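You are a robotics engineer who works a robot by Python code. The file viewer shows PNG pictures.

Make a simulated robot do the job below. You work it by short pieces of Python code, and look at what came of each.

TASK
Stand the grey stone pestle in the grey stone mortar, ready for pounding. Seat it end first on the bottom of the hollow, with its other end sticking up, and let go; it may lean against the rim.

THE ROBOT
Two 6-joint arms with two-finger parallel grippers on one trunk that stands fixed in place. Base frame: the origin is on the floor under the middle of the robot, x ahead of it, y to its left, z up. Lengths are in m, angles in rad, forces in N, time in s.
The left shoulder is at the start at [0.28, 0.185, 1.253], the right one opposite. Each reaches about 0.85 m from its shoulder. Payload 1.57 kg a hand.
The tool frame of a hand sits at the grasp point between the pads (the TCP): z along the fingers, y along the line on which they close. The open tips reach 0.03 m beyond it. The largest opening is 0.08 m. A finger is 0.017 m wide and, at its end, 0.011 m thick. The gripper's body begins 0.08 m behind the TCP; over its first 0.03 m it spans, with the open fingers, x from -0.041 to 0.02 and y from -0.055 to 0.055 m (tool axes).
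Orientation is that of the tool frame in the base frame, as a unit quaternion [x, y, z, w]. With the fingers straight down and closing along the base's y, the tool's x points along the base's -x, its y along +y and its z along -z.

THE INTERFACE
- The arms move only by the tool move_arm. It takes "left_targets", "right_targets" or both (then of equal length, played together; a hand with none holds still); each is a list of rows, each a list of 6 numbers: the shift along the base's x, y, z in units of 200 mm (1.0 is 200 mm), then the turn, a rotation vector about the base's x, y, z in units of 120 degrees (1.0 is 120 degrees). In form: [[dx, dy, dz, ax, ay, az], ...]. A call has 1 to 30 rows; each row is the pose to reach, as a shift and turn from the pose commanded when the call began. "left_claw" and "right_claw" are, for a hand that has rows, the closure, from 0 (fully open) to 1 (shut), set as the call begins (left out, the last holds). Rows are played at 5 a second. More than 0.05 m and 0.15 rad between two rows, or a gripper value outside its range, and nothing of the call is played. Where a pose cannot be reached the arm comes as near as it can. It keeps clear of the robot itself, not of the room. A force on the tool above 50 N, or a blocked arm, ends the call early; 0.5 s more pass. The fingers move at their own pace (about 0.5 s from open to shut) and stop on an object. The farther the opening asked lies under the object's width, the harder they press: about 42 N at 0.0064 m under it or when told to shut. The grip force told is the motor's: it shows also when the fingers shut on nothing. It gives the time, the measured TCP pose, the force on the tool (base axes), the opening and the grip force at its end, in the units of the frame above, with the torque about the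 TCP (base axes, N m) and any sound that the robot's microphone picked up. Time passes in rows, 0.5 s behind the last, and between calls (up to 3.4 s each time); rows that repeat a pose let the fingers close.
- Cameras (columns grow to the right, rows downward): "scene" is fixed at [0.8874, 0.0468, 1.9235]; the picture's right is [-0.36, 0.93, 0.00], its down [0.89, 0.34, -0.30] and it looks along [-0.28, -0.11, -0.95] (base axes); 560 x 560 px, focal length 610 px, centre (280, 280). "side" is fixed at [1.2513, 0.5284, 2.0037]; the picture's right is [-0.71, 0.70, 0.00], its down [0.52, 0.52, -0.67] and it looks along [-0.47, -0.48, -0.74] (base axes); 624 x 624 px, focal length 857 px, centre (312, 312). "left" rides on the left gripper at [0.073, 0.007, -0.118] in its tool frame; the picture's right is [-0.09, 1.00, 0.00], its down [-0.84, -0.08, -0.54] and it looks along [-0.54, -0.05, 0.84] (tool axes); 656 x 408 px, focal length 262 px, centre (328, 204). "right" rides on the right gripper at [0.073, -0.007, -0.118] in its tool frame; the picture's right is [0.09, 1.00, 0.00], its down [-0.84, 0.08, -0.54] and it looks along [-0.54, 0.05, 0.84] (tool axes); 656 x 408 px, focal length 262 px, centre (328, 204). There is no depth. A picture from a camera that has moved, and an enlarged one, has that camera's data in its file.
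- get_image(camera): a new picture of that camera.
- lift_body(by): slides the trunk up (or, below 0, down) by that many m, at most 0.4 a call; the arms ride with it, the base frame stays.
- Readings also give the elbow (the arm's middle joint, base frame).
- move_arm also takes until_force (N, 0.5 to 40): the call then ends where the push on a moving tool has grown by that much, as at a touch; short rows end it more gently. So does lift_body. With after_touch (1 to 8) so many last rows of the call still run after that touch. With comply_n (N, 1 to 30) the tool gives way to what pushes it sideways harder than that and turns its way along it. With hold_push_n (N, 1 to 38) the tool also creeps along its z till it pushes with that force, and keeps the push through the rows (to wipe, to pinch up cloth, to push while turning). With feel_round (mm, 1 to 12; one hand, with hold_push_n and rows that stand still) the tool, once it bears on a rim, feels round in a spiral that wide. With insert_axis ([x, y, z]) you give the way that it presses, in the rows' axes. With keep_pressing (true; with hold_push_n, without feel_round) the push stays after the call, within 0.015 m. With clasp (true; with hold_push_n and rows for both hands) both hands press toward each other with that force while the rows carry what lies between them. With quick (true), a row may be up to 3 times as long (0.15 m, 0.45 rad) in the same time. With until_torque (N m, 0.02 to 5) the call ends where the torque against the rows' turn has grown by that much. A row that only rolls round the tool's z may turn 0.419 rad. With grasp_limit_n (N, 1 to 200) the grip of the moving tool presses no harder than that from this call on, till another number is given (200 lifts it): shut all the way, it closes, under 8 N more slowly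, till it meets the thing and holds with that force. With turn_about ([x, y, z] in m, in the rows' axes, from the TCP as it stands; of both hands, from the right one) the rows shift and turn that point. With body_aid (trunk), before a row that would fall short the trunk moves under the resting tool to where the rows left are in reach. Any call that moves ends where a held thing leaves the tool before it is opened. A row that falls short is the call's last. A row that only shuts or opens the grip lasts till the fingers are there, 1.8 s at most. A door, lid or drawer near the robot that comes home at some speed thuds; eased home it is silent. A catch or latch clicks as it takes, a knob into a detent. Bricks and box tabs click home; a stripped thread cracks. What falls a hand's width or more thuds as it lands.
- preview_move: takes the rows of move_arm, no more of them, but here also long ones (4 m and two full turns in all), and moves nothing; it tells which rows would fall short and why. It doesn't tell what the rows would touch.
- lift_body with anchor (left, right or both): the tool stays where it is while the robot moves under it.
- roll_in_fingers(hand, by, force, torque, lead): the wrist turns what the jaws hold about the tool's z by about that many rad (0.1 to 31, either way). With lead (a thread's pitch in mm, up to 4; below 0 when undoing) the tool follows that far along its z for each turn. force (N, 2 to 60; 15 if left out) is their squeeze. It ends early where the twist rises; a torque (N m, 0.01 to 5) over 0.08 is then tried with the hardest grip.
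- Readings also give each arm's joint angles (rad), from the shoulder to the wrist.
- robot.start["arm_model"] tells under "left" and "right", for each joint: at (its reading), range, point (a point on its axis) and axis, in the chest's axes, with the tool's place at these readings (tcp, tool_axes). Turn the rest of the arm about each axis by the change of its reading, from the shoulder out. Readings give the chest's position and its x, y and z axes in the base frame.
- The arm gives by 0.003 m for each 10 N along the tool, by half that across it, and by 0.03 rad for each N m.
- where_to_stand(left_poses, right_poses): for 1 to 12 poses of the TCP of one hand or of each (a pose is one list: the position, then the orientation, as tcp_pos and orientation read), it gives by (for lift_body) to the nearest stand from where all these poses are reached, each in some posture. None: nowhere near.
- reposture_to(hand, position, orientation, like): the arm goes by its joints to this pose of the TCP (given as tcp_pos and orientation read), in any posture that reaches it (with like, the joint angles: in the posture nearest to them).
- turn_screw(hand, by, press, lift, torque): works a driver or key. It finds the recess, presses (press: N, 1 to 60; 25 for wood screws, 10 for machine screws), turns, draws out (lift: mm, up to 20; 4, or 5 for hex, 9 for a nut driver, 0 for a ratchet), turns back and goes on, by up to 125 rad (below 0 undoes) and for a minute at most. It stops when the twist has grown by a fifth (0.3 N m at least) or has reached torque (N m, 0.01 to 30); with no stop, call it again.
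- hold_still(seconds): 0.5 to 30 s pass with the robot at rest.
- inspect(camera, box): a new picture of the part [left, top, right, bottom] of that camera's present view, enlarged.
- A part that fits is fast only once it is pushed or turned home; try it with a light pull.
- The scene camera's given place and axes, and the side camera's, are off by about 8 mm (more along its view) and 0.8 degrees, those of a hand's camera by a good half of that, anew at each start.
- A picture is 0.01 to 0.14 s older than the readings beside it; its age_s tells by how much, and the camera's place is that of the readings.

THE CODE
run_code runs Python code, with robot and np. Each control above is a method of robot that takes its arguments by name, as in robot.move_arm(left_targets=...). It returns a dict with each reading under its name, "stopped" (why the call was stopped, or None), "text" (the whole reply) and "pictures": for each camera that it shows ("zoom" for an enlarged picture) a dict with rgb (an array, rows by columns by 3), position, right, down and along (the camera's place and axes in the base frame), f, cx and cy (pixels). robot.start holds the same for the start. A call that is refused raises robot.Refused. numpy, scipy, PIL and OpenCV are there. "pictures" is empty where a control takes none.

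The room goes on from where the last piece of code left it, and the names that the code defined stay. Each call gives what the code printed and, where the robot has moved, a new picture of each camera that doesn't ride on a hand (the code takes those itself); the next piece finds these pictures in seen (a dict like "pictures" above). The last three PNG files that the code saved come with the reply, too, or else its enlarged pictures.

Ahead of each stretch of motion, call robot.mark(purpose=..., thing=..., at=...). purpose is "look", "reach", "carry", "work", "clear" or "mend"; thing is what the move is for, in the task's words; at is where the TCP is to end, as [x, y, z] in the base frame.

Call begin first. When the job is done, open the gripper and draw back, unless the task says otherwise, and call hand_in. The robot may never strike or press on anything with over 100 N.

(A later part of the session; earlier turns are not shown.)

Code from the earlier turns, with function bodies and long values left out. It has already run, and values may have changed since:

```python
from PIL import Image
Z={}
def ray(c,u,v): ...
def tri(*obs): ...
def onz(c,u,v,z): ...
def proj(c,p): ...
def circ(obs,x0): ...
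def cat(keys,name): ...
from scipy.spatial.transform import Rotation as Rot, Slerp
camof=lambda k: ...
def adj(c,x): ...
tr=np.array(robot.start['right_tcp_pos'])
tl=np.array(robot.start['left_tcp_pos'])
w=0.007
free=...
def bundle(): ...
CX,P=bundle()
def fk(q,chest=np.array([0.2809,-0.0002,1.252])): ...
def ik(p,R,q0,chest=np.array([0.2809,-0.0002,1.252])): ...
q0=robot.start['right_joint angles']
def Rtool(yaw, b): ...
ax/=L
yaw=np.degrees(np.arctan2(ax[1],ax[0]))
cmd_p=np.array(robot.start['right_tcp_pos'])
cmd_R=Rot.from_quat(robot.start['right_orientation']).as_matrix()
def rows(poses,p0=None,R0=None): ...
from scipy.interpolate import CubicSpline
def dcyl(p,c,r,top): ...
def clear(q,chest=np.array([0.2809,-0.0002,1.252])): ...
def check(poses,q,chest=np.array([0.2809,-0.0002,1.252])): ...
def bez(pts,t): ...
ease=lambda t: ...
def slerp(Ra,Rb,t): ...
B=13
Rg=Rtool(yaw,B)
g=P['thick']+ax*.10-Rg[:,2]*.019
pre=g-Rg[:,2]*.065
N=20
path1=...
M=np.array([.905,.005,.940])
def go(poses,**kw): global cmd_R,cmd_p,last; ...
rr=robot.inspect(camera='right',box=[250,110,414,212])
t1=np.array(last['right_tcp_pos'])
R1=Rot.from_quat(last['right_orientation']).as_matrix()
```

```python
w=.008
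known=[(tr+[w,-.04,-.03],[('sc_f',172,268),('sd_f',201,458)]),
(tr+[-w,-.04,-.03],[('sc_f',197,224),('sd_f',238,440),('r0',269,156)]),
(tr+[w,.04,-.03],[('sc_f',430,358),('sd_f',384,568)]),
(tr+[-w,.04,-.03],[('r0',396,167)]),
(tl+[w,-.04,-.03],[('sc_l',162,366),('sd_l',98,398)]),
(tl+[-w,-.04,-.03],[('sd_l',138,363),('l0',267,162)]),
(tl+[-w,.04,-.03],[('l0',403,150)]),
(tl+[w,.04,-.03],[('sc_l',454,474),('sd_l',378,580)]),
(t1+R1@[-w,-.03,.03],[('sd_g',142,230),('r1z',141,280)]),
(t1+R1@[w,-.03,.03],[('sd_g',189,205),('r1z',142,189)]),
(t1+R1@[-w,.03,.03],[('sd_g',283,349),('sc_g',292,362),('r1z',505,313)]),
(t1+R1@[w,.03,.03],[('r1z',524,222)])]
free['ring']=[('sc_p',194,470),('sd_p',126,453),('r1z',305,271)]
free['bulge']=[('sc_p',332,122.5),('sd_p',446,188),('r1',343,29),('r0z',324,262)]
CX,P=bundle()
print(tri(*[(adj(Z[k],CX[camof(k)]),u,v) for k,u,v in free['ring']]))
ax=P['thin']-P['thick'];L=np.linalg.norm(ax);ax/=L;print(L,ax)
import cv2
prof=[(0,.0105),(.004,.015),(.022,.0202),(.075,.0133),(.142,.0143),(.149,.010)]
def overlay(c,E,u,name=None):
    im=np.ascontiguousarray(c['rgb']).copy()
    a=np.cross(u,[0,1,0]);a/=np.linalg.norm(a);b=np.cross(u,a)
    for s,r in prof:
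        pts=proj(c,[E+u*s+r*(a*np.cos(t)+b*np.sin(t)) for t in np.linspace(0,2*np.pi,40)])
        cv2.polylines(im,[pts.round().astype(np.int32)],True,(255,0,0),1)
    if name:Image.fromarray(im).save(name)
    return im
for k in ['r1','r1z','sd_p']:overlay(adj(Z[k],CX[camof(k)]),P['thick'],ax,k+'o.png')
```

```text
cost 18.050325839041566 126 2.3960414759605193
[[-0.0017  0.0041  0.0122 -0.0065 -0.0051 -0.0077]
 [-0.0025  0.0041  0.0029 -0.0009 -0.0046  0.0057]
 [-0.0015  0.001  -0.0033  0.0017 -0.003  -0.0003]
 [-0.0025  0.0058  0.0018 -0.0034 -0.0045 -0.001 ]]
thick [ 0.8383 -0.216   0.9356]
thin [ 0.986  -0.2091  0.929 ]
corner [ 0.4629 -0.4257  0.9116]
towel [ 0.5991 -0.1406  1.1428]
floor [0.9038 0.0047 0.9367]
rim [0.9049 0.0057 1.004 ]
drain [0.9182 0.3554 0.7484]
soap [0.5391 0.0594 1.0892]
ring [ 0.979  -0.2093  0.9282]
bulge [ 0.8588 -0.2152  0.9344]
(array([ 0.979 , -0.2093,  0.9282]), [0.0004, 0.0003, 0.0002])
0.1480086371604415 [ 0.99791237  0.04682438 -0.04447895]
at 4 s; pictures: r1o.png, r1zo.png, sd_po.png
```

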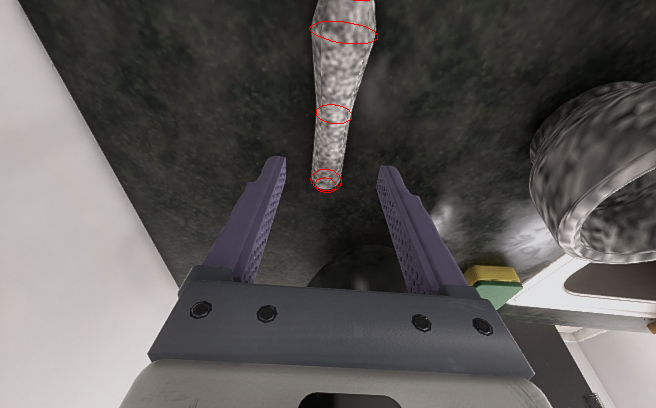

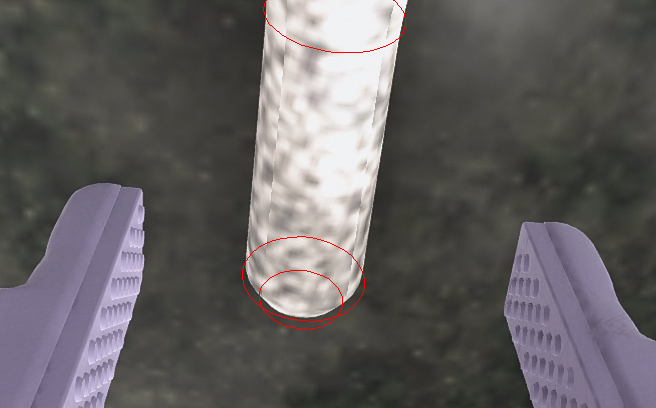

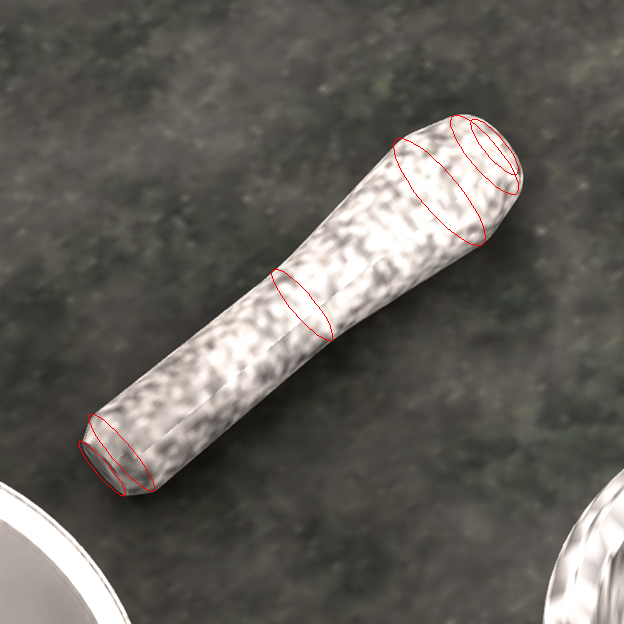

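```python
g=np.array([.9345,-.2118,.9478])
cmd_p=np.array([.9197,-.2113,1.0152])
robot.mark(purpose='reach',thing='grey stone pestle',at=[float(v) for v in g])
p0=cmd_p.copy()
go([(p0+(g-p0)*ease(t),Rg) for t in np.arange(1,7)/6])
if last['stopped'] is None and np.linalg.norm(last['right_wrist_force'])<6 and np.linalg.norm(np.array(last['right_tcp_pos'])-g)<.004:
    go([(g,Rg)]*2,right_claw=1.0)
grasp=last
Z['r2']=robot.get_image(camera='right')['pictures']['right']
overlay(adj(Z['r2'],CX[2]),P['thick'],ax,'r2.png')
Z['sd_2']=robot.inspect(camera='side',box=[75,345,195,465])['pictures']['zoom']
overlay(adj(Z['sd_2'],CX[1]),P['thick'],ax,'sd2.png');
```

```text
time: 6.2
right_tcp_pos: [0.9358, -0.2116, 0.9483]
right_orientation: [-0.026, 0.993, 0.003, 0.112]
right_wrist_force: [0.6, 0.1, -0.2]
right_ft_torque: [0.03, 0.01, 0.01]
right_grip_width: 0.0601
right_finger_force: 0.0
right_joint angles: [0.049, 1.405, 0.0, 0.648, 0.028, 0.864, -0.12]
right_elbow: [0.6091, -0.1997, 1.2698]
right joints allow a turn about the tool's z of: [3.142, -2.793]
trunk travel left (down, up): [-0.848, 0.142]
chest position: [0.2809, -0.0001, 1.252]
chest axes: [[1.0, 0.0, -0.0001], [0.0, 1.0, 0.0], [0.0001, 0.0, 1.0]] None
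time: 6.9
right_tcp_pos: [0.936, -0.2116, 0.9482]
right_orientation: [-0.026, 0.993, 0.003, 0.112]
right_wrist_force: [0.3, 0.2, 0.6]
right_mean force: [-0.02, 0.13, 0.71]
right_ft_torque: [0.03, -0.22, 0.02]
right_grip_width: 0.0261
right_finger_force: 42.3
right_joint angles: [0.049, 1.407, 0.0, 0.646, 0.028, 0.864, -0.119]
right_elbow: [0.6126, -0.2016, 1.2704]
right joints allow a turn about the tool's z of: [3.142, -2.793]
trunk travel left (down, up): [-0.848, 0.142]
chest position: [0.2809, -0.0001, 1.252]
chest axes: [[1.0, 0.0, -0.0001], [0.0, 1.0, 0.0], [0.0001, 0.0, 1.0]] None
at 7 s; pictures: scene, side, r2.png, sd2.png
```

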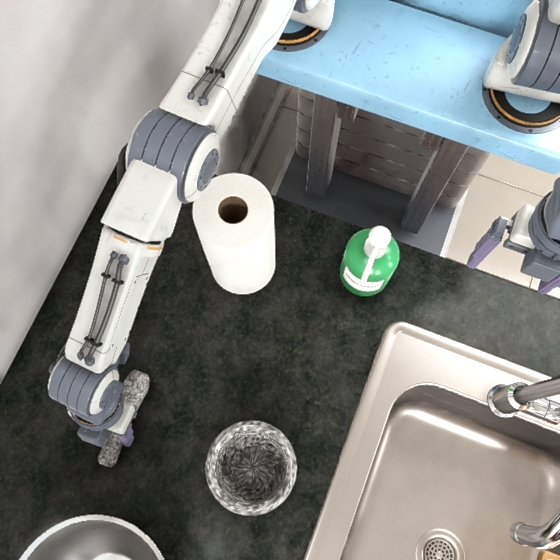

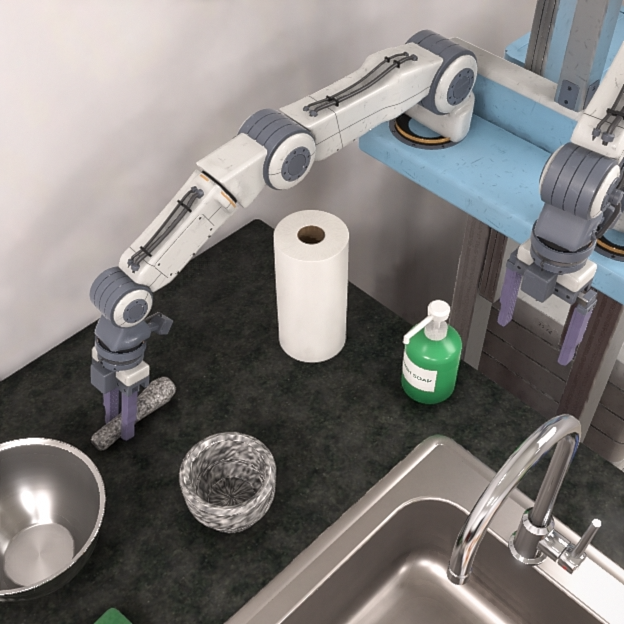

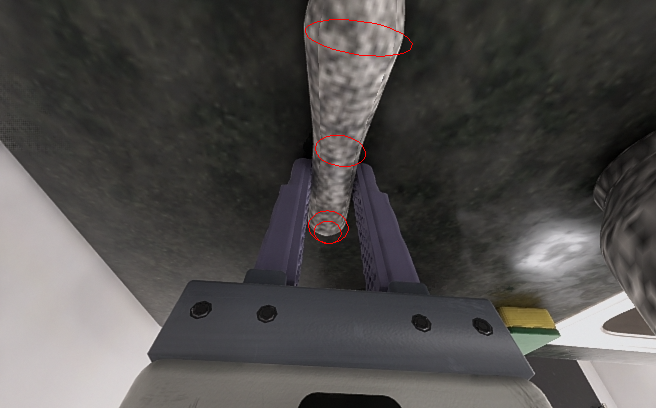

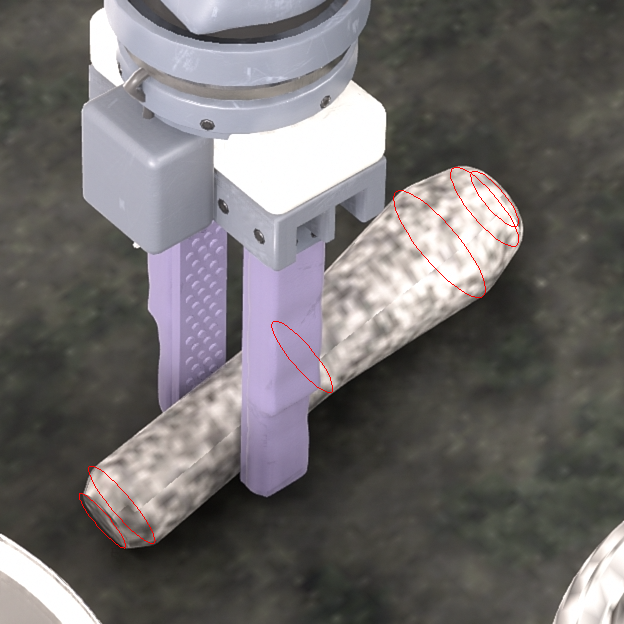

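```python
tg=np.array(grasp['right_tcp_pos']);RG=Rot.from_quat(grasp['right_orientation']).as_matrix()
Et=RG.T@(P['thick']-tg);ut=RG.T@ax;Et[1]=0;ut[1]=0;ut/=np.linalg.norm(ut);print(Et,ut)
rel=np.degrees(np.arcsin(ut[2]));print(rel)
M=np.array([.9045,.0052,.9375]);rimz=1.0035
lean=25;ps=1
Rf=Rtool(ps,rel+90-lean)
Eh=np.array([M[0]-.002,M[1],rimz+.028]);th=Eh-Rf@Et;print(th,Rf@ut)
qg,_=ik(g,Rg,grasp['right_joint angles'])
q1,_=ik(g+[-.018,.012,.075],Rtool(3.3,20),qg)
q2,_=ik(np.array([.918,-.115,1.125]),Rtool(5,52),q1);q2[4]=.25;q2[6]=-.25
qh,_=ik(th,Rf,[-.4,1,0,1.5,.5,-.7,-.3])
print(np.array([qg,q1,q2,qh]).round(2))
sp=CubicSpline([0,.24,.62,1],np.array([qg,q1,q2,qh]),bc_type='natural')
N=24;path2=[]
pp,Rp=g,Rg
for t in np.arange(1,N+1)/N:
    q=sp(ease(t));p,R,_=fk(q);R=Rot.from_matrix(R).as_matrix();path2.append((p,R))
    cl=min(dcyl(p+R@(Et+ut*s),M[:2],.066,rimz)-r for s,r in prof)
    print(p.round(3),q.round(2),clear(q),(p+R@Et).round(3),round(cl,3),round(dcyl(p+R@[.085,0,-.118],M[:2],.066,rimz),3),round(np.linalg.norm(p-pp),3),round(Rot.from_matrix(R@Rp.T).magnitude(),3));pp,Rp=p,R
print(robot.preview_move(right_targets=rows(path2))['text'])
```

```text
[ 0.09820101  0.         -0.00947048] [-0.96400344  0.          0.26588977]
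15.419829554405212
[0.92817784 0.00564821 1.12675532] [0.42255389 0.00737571 0.90630779]
[[ 0.05  1.4   0.    0.66  0.03  0.86 -0.12]
 [ 0.03  1.06  0.    1.15  0.06  0.58 -0.13]
 [-0.12  0.76  0.    1.7   0.25 -0.22 -0.25]
 [-0.41  0.99  0.    1.65  0.49 -0.95 -0.23]]
[ 0.934 -0.212  0.954] [ 0.05  1.38  0.    0.69  0.03  0.84 -0.12] (np.float64(0.136), np.float64(0.272)) [ 0.836 -0.217  0.94 ] 0.139 0.177 0.006 0.005
[ 0.933 -0.211  0.961] [ 0.05  1.34  0.    0.74  0.03  0.82 -0.12] (np.float64(0.146), np.float64(0.278)) [ 0.835 -0.217  0.947] 0.139 0.179 0.008 0.008
[ 0.931 -0.211  0.971] [ 0.05  1.3   0.    0.81  0.03  0.79 -0.12] (np.float64(0.159), np.float64(0.285)) [ 0.833 -0.216  0.956] 0.138 0.182 0.01 0.01
[ 0.928 -0.21   0.982] [ 0.05  1.25  0.    0.88  0.04  0.75 -0.12] (np.float64(0.171), np.float64(0.293)) [ 0.831 -0.215  0.965] 0.137 0.186 0.011 0.014
[ 0.924 -0.208  0.994] [ 0.04  1.19  0.    0.96  0.04  0.71 -0.12] (np.float64(0.17), np.float64(0.301)) [ 0.827 -0.213  0.976] 0.135 0.19 0.013 0.019
[ 0.92  -0.205  1.007] [ 0.04  1.13  0.    1.05  0.05  0.66 -0.13] (np.float64(0.163), np.float64(0.31)) [ 0.824 -0.21   0.987] 0.132 0.195 0.014 0.026
[ 0.917 -0.2    1.022] [ 0.03  1.07  0.    1.14  0.06  0.59 -0.13] (np.float64(0.156), np.float64(0.303)) [ 0.821 -0.206  0.997] 0.128 0.199 0.015 0.037
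[ 0.914 -0.194  1.036] [ 0.03  1.01  0.    1.24  0.07  0.51 -0.14] (np.float64(0.147), np.float64(0.295)) [ 0.82  -0.2    1.007] 0.122 0.202 0.017 0.051
[ 0.913 -0.185  1.052] [ 0.01  0.95  0.    1.33  0.09  0.41 -0.16] (np.float64(0.139), np.float64(0.286)) [ 0.821 -0.191  1.017] 0.115 0.203 0.018 0.065
[ 0.912 -0.175  1.068] [-0.    0.89  0.    1.42  0.12  0.3  -0.18] (np.float64(0.132), np.float64(0.277)) [ 0.823 -0.182  1.026] 0.109 0.203 0.019 0.076
[ 0.912 -0.163  1.083] [-0.03  0.84  0.    1.51  0.14  0.18 -0.2 ] (np.float64(0.126), np.float64(0.267)) [ 0.827 -0.171  1.034] 0.103 0.2 0.019 0.085
[ 0.913 -0.151  1.098] [-0.05  0.8   0.    1.58  0.18  0.05 -0.22] (np.float64(0.122), np.float64(0.257)) [ 0.833 -0.159  1.041] 0.094 0.196 0.019 0.089
[ 0.915 -0.138  1.111] [-0.08  0.77  0.    1.64  0.21 -0.08 -0.23] (np.float64(0.12), np.float64(0.248)) [ 0.84  -0.146  1.048] 0.086 0.189 0.019 0.09
[ 0.917 -0.125  1.122] [-0.11  0.76  0.    1.69  0.24 -0.2  -0.25] (np.float64(0.121), np.float64(0.239)) [ 0.848 -0.133  1.052] 0.077 0.18 0.018 0.087
[ 0.92 -0.11  1.13] [-0.15  0.76  0.    1.72  0.28 -0.31 -0.26] (np.float64(0.125), np.float64(0.231)) [ 0.857 -0.118  1.055] 0.068 0.169 0.017 0.081
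[ 0.924 -0.095  1.135] [-0.18  0.77  0.    1.73  0.31 -0.42 -0.26] (np.float64(0.131), np.float64(0.224)) [ 0.866 -0.102  1.055] 0.057 0.155 0.016 0.074
[ 0.927 -0.079  1.138] [-0.22  0.8   0.    1.73  0.34 -0.52 -0.26] (np.float64(0.129), np.float64(0.217)) [ 0.875 -0.085  1.054] 0.045 0.14 0.016 0.068
[ 0.93  -0.063  1.138] [-0.26  0.83  0.    1.73  0.37 -0.61 -0.26] (np.float64(0.123), np.float64(0.206)) [ 0.883 -0.068  1.051] 0.037 0.126 0.016 0.062
[ 0.931 -0.048  1.137] [-0.29  0.86  0.    1.72  0.4  -0.69 -0.25] (np.float64(0.12), np.float64(0.189)) [ 0.889 -0.052  1.048] 0.033 0.112 0.016 0.056
[ 0.932 -0.033  1.135] [-0.32  0.89  0.    1.7   0.42 -0.76 -0.25] (np.float64(0.119), np.float64(0.173)) [ 0.894 -0.036  1.044] 0.029 0.1 0.014 0.05
[ 0.932 -0.021  1.133] [-0.35  0.92  0.    1.69  0.44 -0.82 -0.24] (np.float64(0.12), np.float64(0.159)) [ 0.898 -0.023  1.04 ] 0.025 0.089 0.013 0.043
[ 0.931 -0.01   1.13 ] [-0.38  0.95  0.    1.67  0.46 -0.87 -0.24] (np.float64(0.121), np.float64(0.147)) [ 0.9   -0.011  1.037] 0.022 0.081 0.011 0.037
[ 9.300e-01 -1.000e-03  1.128e+00] [-0.4   0.97  0.    1.66  0.48 -0.92 -0.23] (np.float64(0.123), np.float64(0.137)) [ 0.902 -0.002  1.034] 0.019 0.076 0.009 0.03
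[0.928 0.006 1.127] [-0.41  0.99  0.    1.65  0.49 -0.95 -0.23] (np.float64(0.124), np.float64(0.13)) [0.903 0.005 1.032] 0.017 0.072 0.007 0.022
every row is in reach
at 7 s; pictures: scene, side
```

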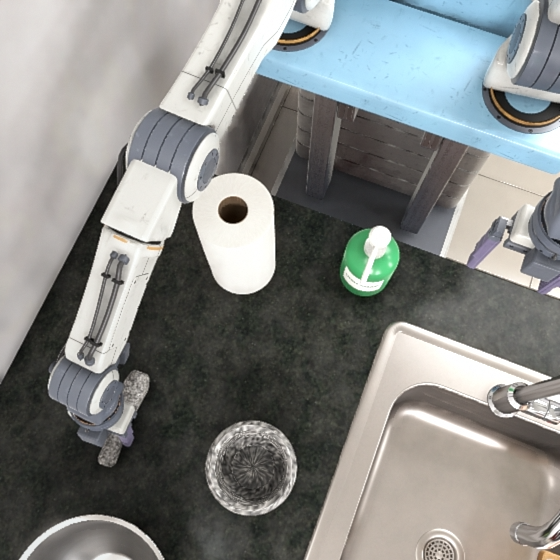

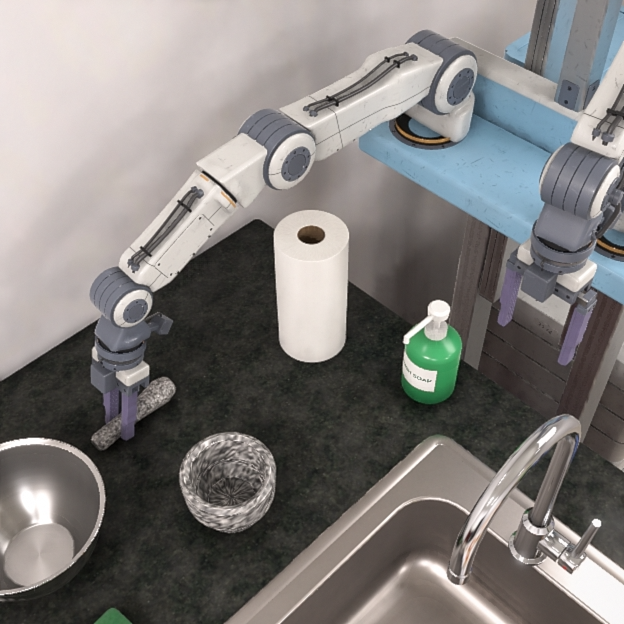

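```python
robot.mark(purpose='carry',thing='grey stone pestle',at=[0.938,0.0057,1.037])
go(path2)
print(cmd_p,Rot.from_matrix(cmd_R).as_quat())
def look(tag,boxs=[150,365,320,535],boxc=[175,395,335,555]):
    t=np.array(last['right_tcp_pos']);R=Rot.from_quat(last['right_orientation']).as_matrix()
    Z['r'+tag]=robot.get_image(camera='right')['pictures']['right']
    Z['sd_'+tag]=robot.inspect(camera='side',box=boxs)['pictures']['zoom']
    Z['sc_'+tag]=robot.inspect(camera='scene',box=boxc)['pictures']['zoom']
    for k in ('r'+tag,'sd_'+tag,'sc_'+tag):overlay(adj(Z[k],CX[camof(k)]),t+R@Et,R@ut,k+'.png')
    print('end',t+R@Et,'axis',R@ut)
look('3',boxs=[130,345,320,535])
```

```text
time: 10.2
right_tcp_pos: [0.9161, -0.1347, 1.1152]
right_orientation: [-0.044, 0.915, 0.002, 0.402]
right_wrist_force: [-0.3, 0.2, -0.5]
right_ft_torque: [-0.01, -0.01, 0.0]
right_grip_width: 0.0001
right_finger_force: 31.5
right_joint angles: [-0.087, 0.77, 0.0, 1.656, 0.208, -0.113, -0.229]
right_elbow: [0.5325, -0.163, 1.4634]
right joints allow a turn about the tool's z of: [3.316, -2.793]
trunk travel left (down, up): [-0.848, 0.142]
chest position: [0.2809, -0.0001, 1.252]
chest axes: [[1.0, 0.0, -0.0001], [0.0, 1.0, 0.0], [0.0001, 0.0, 1.0]]
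stopped in row 14 (right hand): the held thing left the tool; the commanded pose is now the measured one stopped in row 14 (right hand): the held thing left the tool; the commanded pose is now the measured one
[0.92817786 0.00564821 1.12675532] [-0.00666431  0.76365527  0.00563374  0.64556523]
end [ 0.84303386 -0.14281269  1.04940751] axis [0.84434688 0.08638428 0.52878739]
at 10 s; pictures: scene, side, r3.png, sd_3.png, sc_3.png
```

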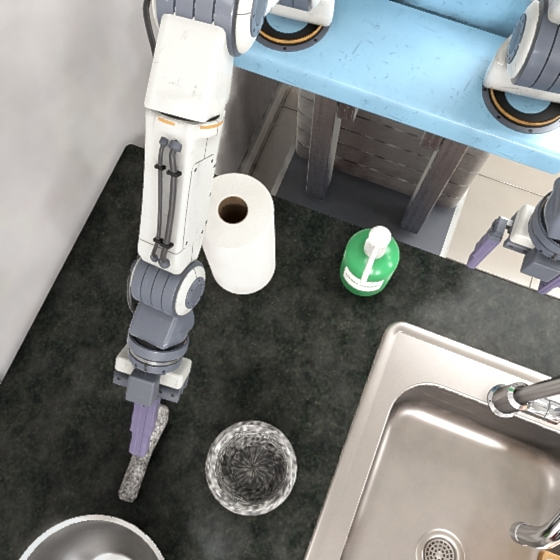

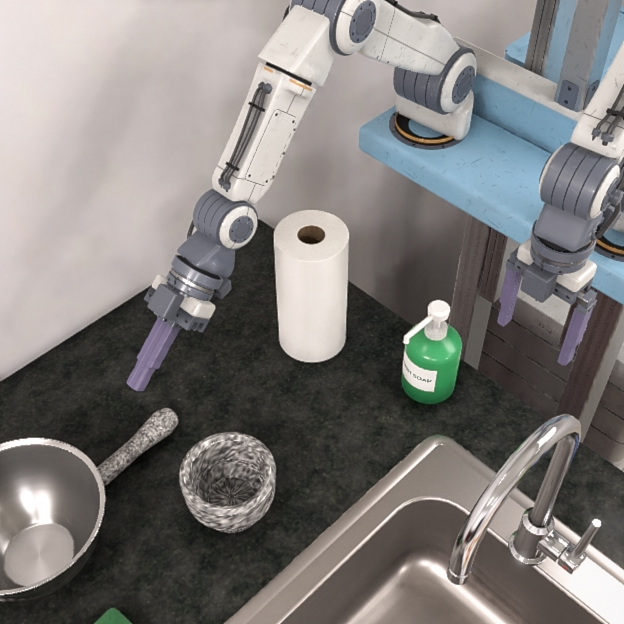

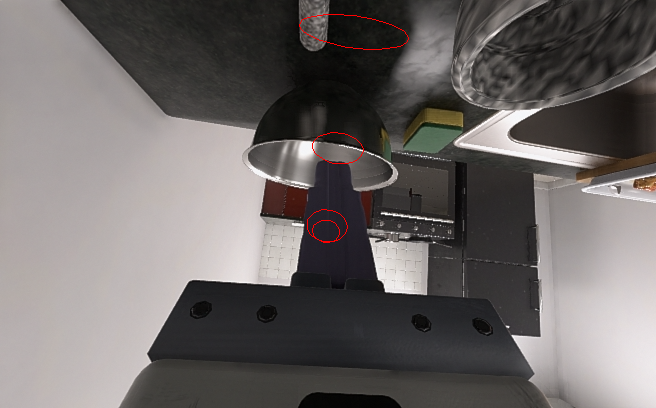

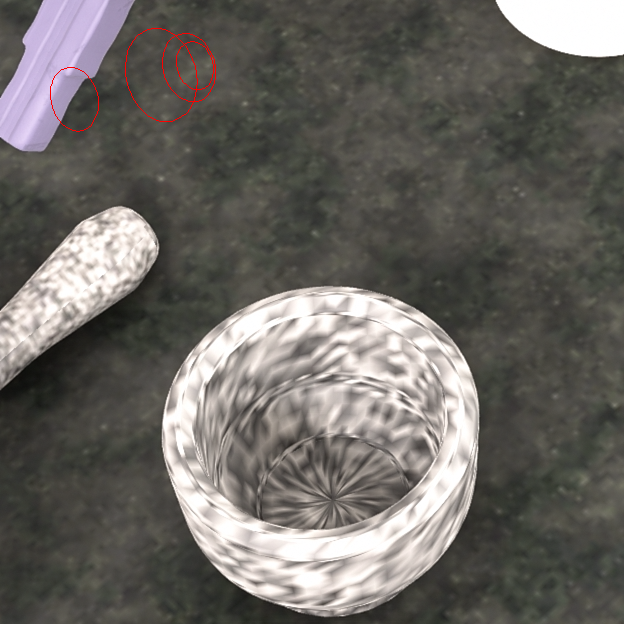

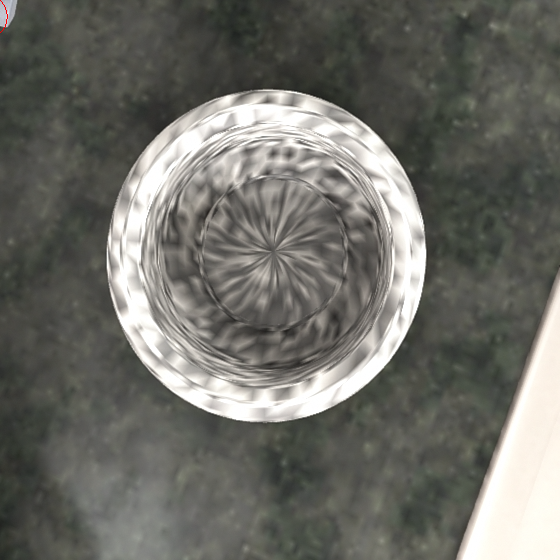

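```python
cmd_p=np.array(last['right_tcp_pos']);cmd_R=Rot.from_quat(last['right_orientation']).as_matrix()
print(last['text'])
Z['sc_q']=robot.inspect(camera='scene',box=[85,395,205,515])['pictures']['zoom']
Z['sd_q']=robot.inspect(camera='side',box=[75,385,195,505])['pictures']['zoom']
Z['r3z']=robot.inspect(camera='right',box=[240,0,404,102])['pictures']['zoom']
for k in ['sc_q','sd_q','r3z']:Image.fromarray(Z[k]['rgb']).save(k+'.png')
```

```text
time: 10.2
left_tcp_pos: [0.5684, 0.2242, 1.2076]
left_orientation: [0.001, 1.0, 0.0, 0.0]
left_wrist_force: [0.0, -0.8, 0.3]
left_ft_torque: [-0.02, -0.01, 0.01]
left_grip_width: 0.0801
left_finger_force: 0.1
left_joint angles: [0.134, 0.002, 0.0, 2.222, 0.0, 0.92, -0.134]
left_elbow: [0.3173, 0.1909, 1.58]
right_tcp_pos: [0.9161, -0.1347, 1.1152]
right_orientation: [-0.044, 0.915, 0.002, 0.402]
right_wrist_force: [-0.3, 0.2, -0.5]
right_ft_torque: [-0.01, -0.01, 0.0]
right_grip_width: 0.0001
right_finger_force: 31.5
right_joint angles: [-0.087, 0.77, 0.0, 1.656, 0.208, -0.113, -0.229]
right_elbow: [0.5325, -0.163, 1.4634]
right joints allow a turn about the tool's z of: [3.316, -2.793]
trunk travel left (down, up): [-0.848, 0.142]
chest position: [0.2809, -0.0001, 1.252]
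chest axes: [[1.0, 0.0, -0.0001], [0.0, 1.0, 0.0], [0.0001, 0.0, 1.0]]
stopped in row 14 (right hand): the held thing left the tool; the commanded pose is now the measured one
at 10 s; pictures: sc_q.png, sd_q.png, r3z.png
```

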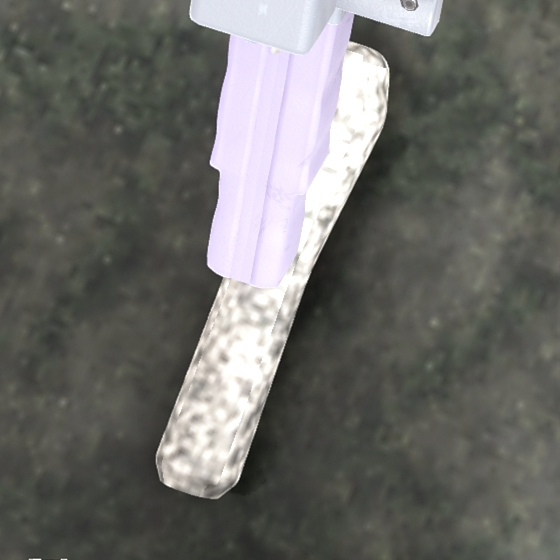

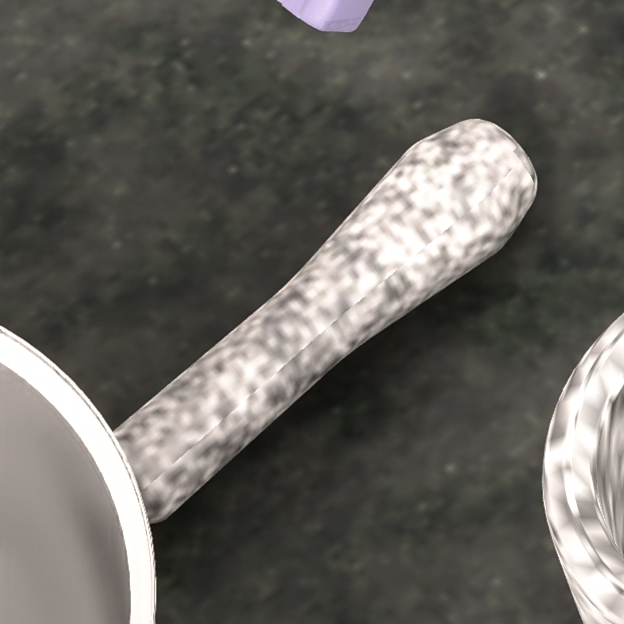

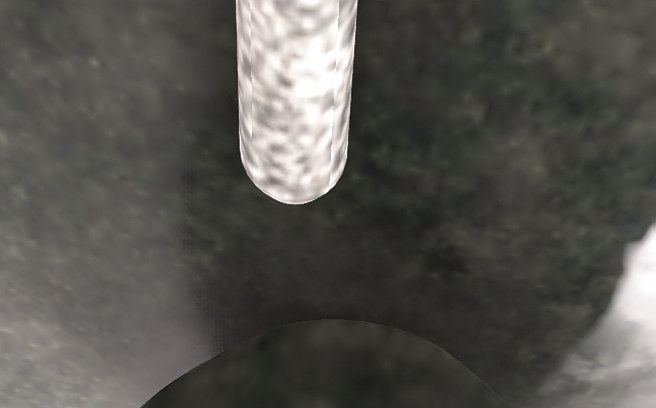

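```python
A=lambda k:adj(Z[k],CX[camof(k)])
print(tri((A('sc_q'),199,468),(A('r3z'),294,158)))
ring=onz(A('sc_q'),199,468,P['ring'][2]);bul=onz(A('sd_q'),457,198,P['bulge'][2])
ax2=(ring-bul)/np.linalg.norm(ring-bul);E2=bul-ax2*.0206;yaw2=np.degrees(np.arctan2(ax2[1],ax2[0]))
print(ring,bul,np.linalg.norm(ring-bul),ax2,E2,yaw2)
for k in ['sc_q','sd_q','r3z']:overlay(A(k),E2,ax2,k+'.png')
a=A('scene');b=A('side')
print('bowl',circ([(a,95,515),(a,22,556),(a,163,556),(a,55,526),(a,135,526),(b,35,438),(b,105,497),(b,0,444),(b,0,596),(b,65,570),(b,86,456)],[1.15,-.15,1.0,.12]))
for s in (.068,.076,.084):
  for b in (12,14,16,18,20):
    R=Rtool(yaw2,b);gg=E2+ax2*s-R[:,2]*.016
    q,e=ik(gg,R,qg);print(s,b,gg.round(3),q.round(2),round(e,4),clear(q),robot.preview_move(right_targets=rows([(gg-R[:,2]*.06,R),(gg,R)]))['text'][:150])
```

```text
(array([ 1.0119, -0.1563,  0.9347]), [0.0003, 0.0003])
[ 1.01268187 -0.15733129  0.92822697] [ 0.89270533 -0.16493392  0.93438331] 0.12037471140609324 [ 0.99669225  0.06315808 -0.05114316] [ 0.87217347 -0.16623498  0.93543686] 3.625852866840824
bowl (array([ 1.1407, -0.1242,  1.0341,  0.1105]), np.float64(0.0009))
0.068 12 [ 0.937 -0.162  0.948] [-0.03  1.44  0.    0.57  0.01  0.92 -0.03] 0.0 (np.float64(0.114), np.float64(0.244)) right hand would fall short: row 1, 2 (row 1: the arm can't take that pose from this posture; short by 0.1 m and 0.541 rad; another posture of the arm
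0.068 14 [ 0.936 -0.162  0.947] [-0.03  1.39  0.    0.69  0.01  0.82 -0.04] 0.0 (np.float64(0.128), np.float64(0.255)) right hand would fall short: row 1, 2 (row 1: the arm can't take that pose from this posture; short by 0.1 m and 0.524 rad; another posture of the arm
0.068 16 [ 0.936 -0.162  0.947] [-0.03  1.35  0.    0.79  0.01  0.72 -0.04] 0.0 (np.float64(0.138), np.float64(0.263)) right hand would fall short: row 1, 2 (row 1: the arm can't take that pose from this posture; short by 0.099 m and 0.489 rad; another posture of the a
0.068 18 [ 0.935 -0.162  0.947] [-0.03  1.32  0.    0.87  0.02  0.64 -0.04] 0.0 (np.float64(0.141), np.float64(0.269)) right hand would fall short: row 1, 2 (row 1: the arm can't take that pose from this posture; short by 0.099 m and 0.436 rad; another posture of the a
0.068 20 [ 0.934 -0.162  0.947] [-0.03  1.29  0.    0.94  0.02  0.56 -0.05] 0.0 (np.float64(0.141), np.float64(0.274)) right hand would fall short: row 1, 2 (row 1: the arm can't take that pose from this posture; short by 0.095 m and 0.401 rad; another posture of the a
0.076 12 [ 0.945 -0.162  0.947] [-0.03  1.55  0.    0.33  0.01  1.05 -0.03] 0.0 (np.float64(0.081), np.float64(0.223)) right hand would fall short: row 1, 2 (row 1: the arm can't take that pose from this posture; short by 0.101 m and 0.541 rad; another posture of the a
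0.076 14 [ 0.944 -0.162  0.947] [-0.03  1.45  0.    0.56  0.01  0.89 -0.04] 0.0 (np.float64(0.112), np.float64(0.243)) right hand would fall short: row 1, 2 (row 1: the arm can't take that pose from this posture; short by 0.101 m and 0.524 rad; another posture of the a
0.076 16 [ 0.944 -0.162  0.947] [-0.03  1.39  0.    0.69  0.01  0.78 -0.04] 0.0 (np.float64(0.126), np.float64(0.254)) right hand would fall short: row 1, 2 (row 1: the arm can't take that pose from this posture; short by 0.1 m and 0.489 rad; another posture of the arm
0.076 18 [ 0.943 -0.162  0.947] [-0.03  1.35  0.    0.79  0.02  0.69 -0.04] 0.0 (np.float64(0.135), np.float64(0.262)) right hand would fall short: row 1, 2 (row 1: the arm can't take that pose from this posture; short by 0.099 m and 0.436 rad; another posture of the a
0.076 20 [ 0.942 -0.162  0.947] [-0.03  1.32  0.    0.87  0.02  0.6  -0.05] 0.0 (np.float64(0.139), np.float64(0.268)) right hand would fall short: row 1, 2 (row 1: the arm can't take that pose from this posture; short by 0.096 m and 0.401 rad; another posture of the a
0.084 12 [ 0.953 -0.161  0.947] [-0.03  1.6   0.    0.23  0.01  1.08 -0.03] 0.0049 (np.float64(0.065), np.float64(0.214)) right hand would fall short: row 1, 2 (row 1: the arm can't take that pose from this posture; short by 0.102 m and 0.541 rad; the last pose is in reac
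0.084 14 [ 0.952 -0.161  0.947] [-0.03  1.56  0.    0.32  0.01  1.02 -0.03] 0.0 (np.float64(0.079), np.float64(0.222)) right hand would fall short: row 1, 2 (row 1: the arm can't take that pose from this posture; short by 0.103 m and 0.524 rad; another posture of the a
0.084 16 [ 0.951 -0.161  0.947] [-0.03  1.45  0.    0.56  0.01  0.85 -0.04] 0.0 (np.float64(0.11), np.float64(0.242)) right hand would fall short: row 1, 2 (row 1: the arm can't take that pose from this posture; short by 0.102 m and 0.489 rad; another posture of the a
0.084 18 [ 0.951 -0.161  0.946] [-0.03  1.4   0.    0.68  0.01  0.74 -0.04] 0.0 (np.float64(0.124), np.float64(0.253)) right hand would fall short: row 1, 2 (row 1: the arm can't take that pose from this posture; short by 0.101 m and 0.454 rad; another posture of the a
0.084 20 [ 0.95  -0.161  0.946] [-0.03  1.36  0.    0.78  0.02  0.65 -0.04] 0.0 (np.float64(0.133), np.float64(0.26)) right hand would fall short: row 1, 2 (row 1: the arm can't take that pose from this posture; short by 0.099 m and 0.419 rad; another posture of the a
at 10 s; pictures: scene, side, sc_q.png, sd_q.png, r3z.png
```

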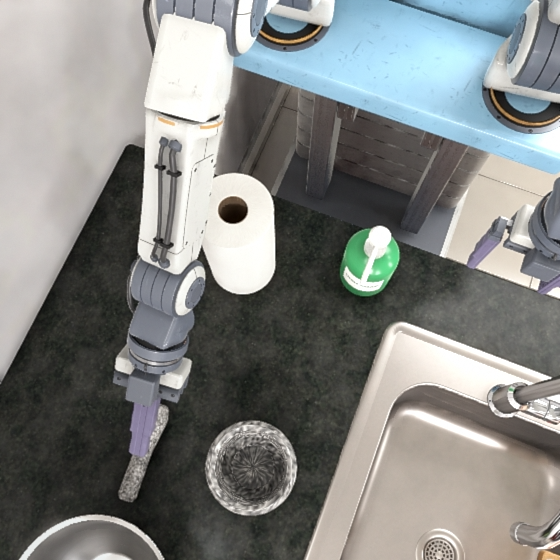

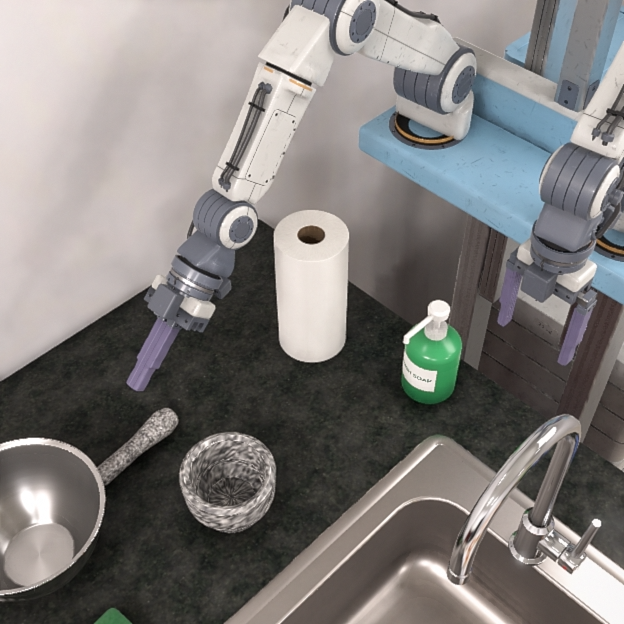

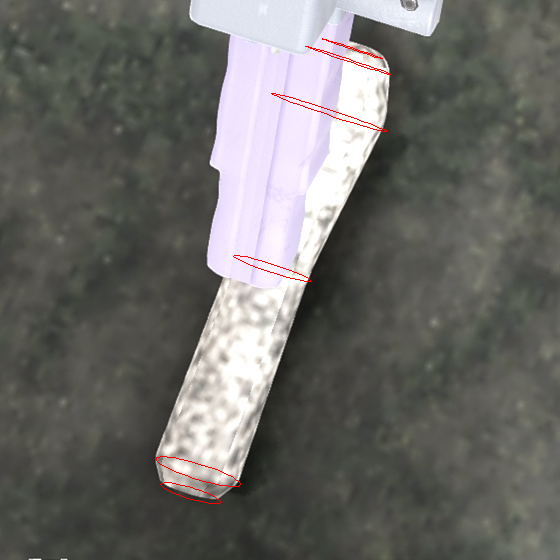

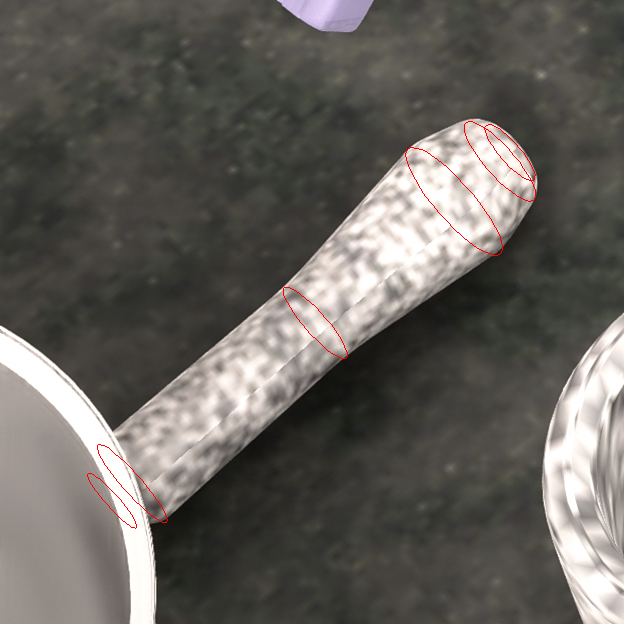

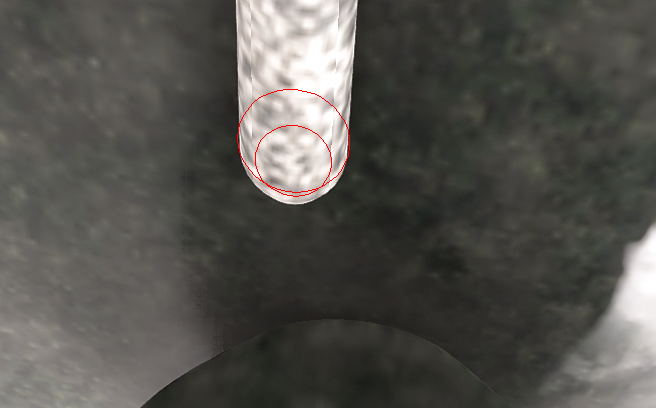

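```python
B=16.5
Rg=Rtool(yaw2,B);sg=.083
g=E2+ax2*sg-Rg[:,2]*.0145;print(g)
pre=g-Rg[:,2]*.014
qa,e=ik(cmd_p,cmd_R,last['right_joint angles']);print(qa.round(3),e)
qb,_=ik(g-Rg[:,2]*.055,Rg,qg);qc,_=ik(pre,Rg,qg)
N=15;path3=[];pp,Rp=cmd_p,cmd_R
qm,_=ik(g-Rg[:,2]*.10,Rg,qg)
for t in np.arange(1,N+1)/N:
    q=bez([qa,qm,qb,qc],ease(t));p,R,_=fk(q);R=Rot.from_matrix(R).as_matrix();path3.append((p,R))
    print(p.round(3),q.round(2),clear(q),(p+R[:,2]*.03).round(3),round(np.linalg.norm(p-pp),3),round(Rot.from_matrix(R@Rp.T).magnitude(),3));pp,Rp=p,R
pv=robot.preview_move(right_targets=rows(path3+[(g+Rg[:,2]*.005,Rg)]))['text'];print(pv)
```

```text
[ 0.95078895 -0.1612533   0.94509486]
[-0.088  0.767  0.     1.658  0.231 -0.113 -0.249] 2.677699783306029e-08
[ 0.921 -0.133  1.106] [-0.08  0.8   0.    1.6   0.21 -0.03 -0.23] (np.float64(0.126), np.float64(0.25)) [ 0.942 -0.132  1.085] 0.01 0.05
[ 0.926 -0.133  1.094] [-0.08  0.84  0.    1.51  0.18  0.08 -0.2 ] (np.float64(0.133), np.float64(0.255)) [ 0.946 -0.131  1.072] 0.013 0.068
[ 0.93  -0.134  1.081] [-0.07  0.89  0.    1.42  0.15  0.2  -0.17] (np.float64(0.141), np.float64(0.262)) [ 0.948 -0.132  1.057] 0.014 0.077
[ 0.933 -0.137  1.067] [-0.06  0.95  0.    1.31  0.12  0.32 -0.14] (np.float64(0.148), np.float64(0.269)) [ 0.949 -0.135  1.042] 0.015 0.078
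[ 0.935 -0.142  1.053] [-0.05  1.    0.    1.21  0.09  0.44 -0.12] (np.float64(0.154), np.float64(0.275)) [ 0.949 -0.14   1.027] 0.015 0.073
[ 0.936 -0.147  1.04 ] [-0.05  1.06  0.    1.12  0.07  0.54 -0.09] (np.float64(0.159), np.float64(0.281)) [ 0.948 -0.146  1.013] 0.014 0.063
[ 0.937 -0.152  1.028] [-0.04  1.11  0.    1.03  0.05  0.62 -0.07] (np.float64(0.164), np.float64(0.286)) [ 0.948 -0.151  1.   ] 0.013 0.05
[ 0.937 -0.156  1.016] [-0.04  1.16  0.    0.96  0.03  0.68 -0.06] (np.float64(0.168), np.float64(0.29)) [ 0.947 -0.155  0.987] 0.013 0.037
[ 0.938 -0.159  1.004] [-0.03  1.21  0.    0.9   0.02  0.72 -0.05] (np.float64(0.171), np.float64(0.289)) [ 0.948 -0.158  0.976] 0.012 0.025
[ 0.94  -0.16   0.994] [-0.03  1.25  0.    0.85  0.02  0.75 -0.04] (np.float64(0.17), np.float64(0.282)) [ 0.949 -0.16   0.965] 0.011 0.015
[ 0.942 -0.161  0.984] [-0.03  1.28  0.    0.8   0.01  0.76 -0.04] (np.float64(0.161), np.float64(0.275)) [ 0.95  -0.161  0.955] 0.01 0.008
[ 0.943 -0.162  0.975] [-0.03  1.31  0.    0.76  0.01  0.77 -0.04] (np.float64(0.152), np.float64(0.269)) [ 0.952 -0.161  0.946] 0.009 0.004
[ 0.945 -0.162  0.968] [-0.03  1.34  0.    0.73  0.01  0.78 -0.04] (np.float64(0.144), np.float64(0.265)) [ 0.953 -0.161  0.939] 0.007 0.001
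[ 0.946 -0.162  0.962] [-0.03  1.36  0.    0.71  0.01  0.79 -0.04] (np.float64(0.138), np.float64(0.26)) [ 0.955 -0.161  0.934] 0.006 0.0
[ 0.947 -0.162  0.959] [-0.03  1.37  0.    0.69  0.01  0.79 -0.04] (np.float64(0.133), np.float64(0.258)) [ 0.955 -0.161  0.93 ] 0.004 0.0
every row is in reach
at 10 s; pictures: scene, side
```

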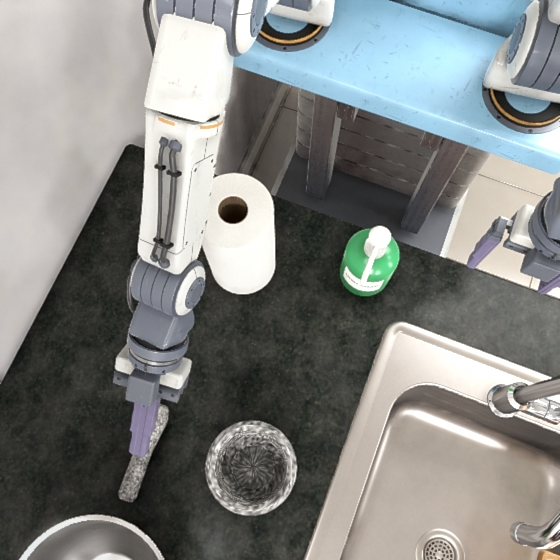

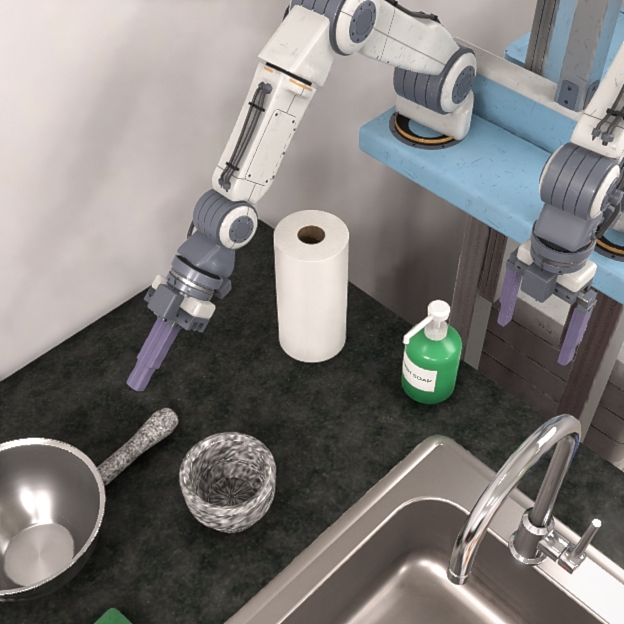

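```python
def go(poses,**kw):
    global cmd_p,cmd_R,last
    last=robot.move_arm(right_targets=rows(poses),**kw)
    if last['stopped'] is None: cmd_p,cmd_R=poses[-1][0].copy(),poses[-1][1].copy()
    else: cmd_p=np.array(last['right_tcp_pos']);cmd_R=Rot.from_quat(last['right_orientation']).as_matrix()
    print('\n'.join(l for l in last['text'].split('\n') if not l.startswith(('left','chest','trunk','right joints'))))
    return last
robot.mark(purpose='mend',thing='grey stone pestle',at=[float(v) for v in g])
go(path3,right_claw=0.25)
err=np.array(last['right_tcp_pos'])-cmd_p;print('err',err)
if last['stopped'] is None and np.linalg.norm(err)<.005:
    cmd_p=np.array(last['right_tcp_pos'])
    go([(g+Rg[:,2]*d,Rg) for d in (-.009,-.005,-.0025,-.001,.0005,.002,.0035,.005)],until_force=3)
Z['r4']=robot.get_image(camera='right')['pictures']['right']
overlay(A('r4'),E2,ax2,'r4.png')
Z['sd_4']=robot.inspect(camera='side',box=[75,375,195,495])['pictures']['zoom']
overlay(A('sd_4'),E2,ax2,'sd4.png');
```

```text
time: 13.8
right_tcp_pos: [0.9446, -0.1627, 0.958]
right_orientation: [-0.032, 0.989, 0.005, 0.144]
right_wrist_force: [0.0, -1.0, -0.1]
right_ft_torque: [0.01, -0.01, 0.0]
right_grip_width: 0.06
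right_finger_force: 0.1
right_joint angles: [-0.03, 1.372, 0.0, 0.702, 0.017, 0.78, -0.045]
right_elbow: [0.6079, -0.175, 1.2829]
err [-0.0022207  -0.00119524 -0.00051834]
time: 15.8
right_tcp_pos: [0.9521, -0.1606, 0.9447]
right_orientation: [-0.032, 0.989, 0.005, 0.144]
right_wrist_force: [-0.3, -0.4, 1.6]
right_ft_torque: [-0.05, 0.01, 0.01]
right_grip_width: 0.0601
right_finger_force: 0.0
right_joint angles: [-0.035, 1.456, 0.0, 0.564, 0.014, 0.833, -0.038]
right_elbow: [0.611, -0.1755, 1.2553]
stopped in row 8 (right hand): the force on the tool changed by as much as was asked; the commanded pose now lies on the row's line, as far along as the tool got
at 16 s; pictures: scene, side, r4.png, sd4.png
```

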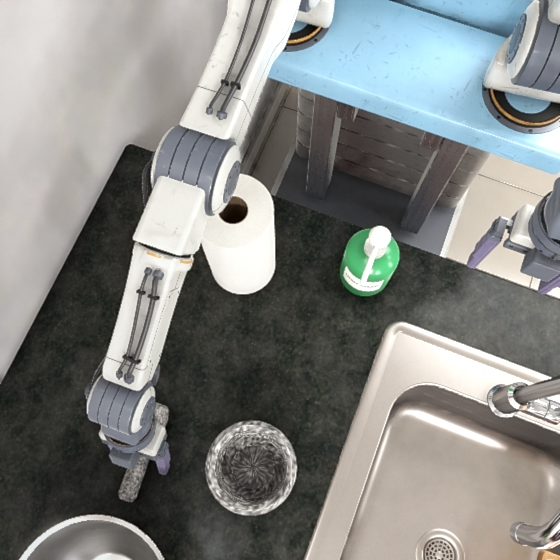

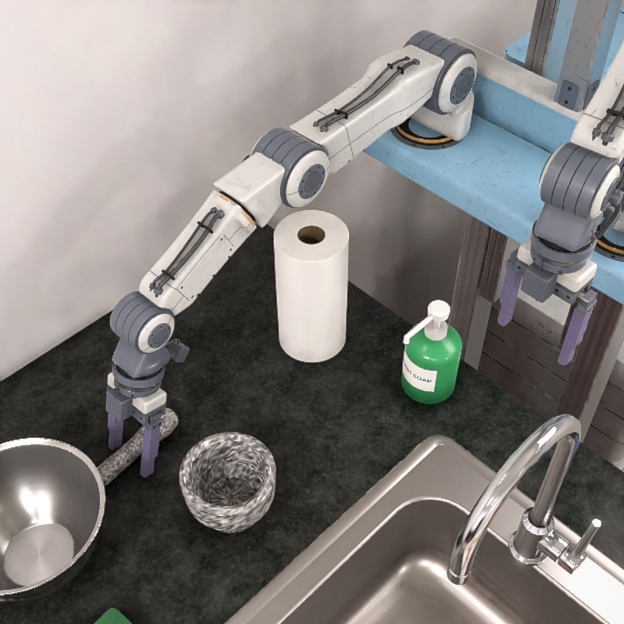

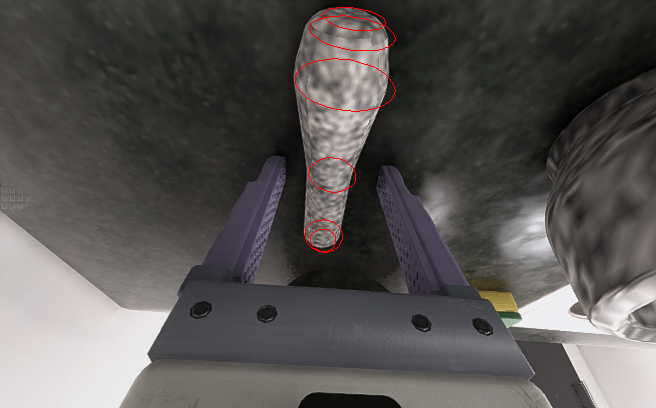

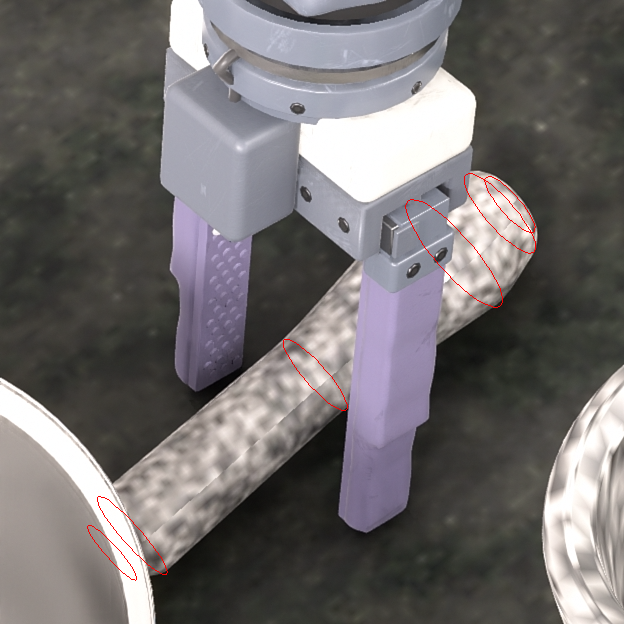

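```python
g=cmd_p+np.array([-.0012,-.0015,.0011]);Rg=cmd_R.copy()
robot.mark(purpose='mend',thing='grey stone pestle',at=[float(v) for v in g])
go([(g,Rg)]*2,right_claw=1.0)
grasp=last
rr=robot.get_image(camera='right');Z['r5']=rr['pictures']['right'];print(rr['text'])
Image.fromarray(Z['r5']['rgb']).save('r5.png')
Z['sd_5']=robot.inspect(camera='side',box=[75,375,195,495])['pictures']['zoom']
overlay(A('sd_5'),E2,ax2,'sd5.png');
```

```text
time: 17.0
right_tcp_pos: [0.9503, -0.1614, 0.9456]
right_orientation: [-0.032, 0.989, 0.005, 0.144]
right_wrist_force: [-0.6, 0.7, 0.6]
right_ft_torque: [0.02, -0.08, 0.02]
right_grip_width: 0.0258
right_finger_force: 42.4
right_joint angles: [-0.031, 1.442, 0.0, 0.593, 0.016, 0.817, -0.044]
right_elbow: [0.609, -0.176, 1.2607]
taken
at 17 s; pictures: scene, side, r5.png, sd5.png
```

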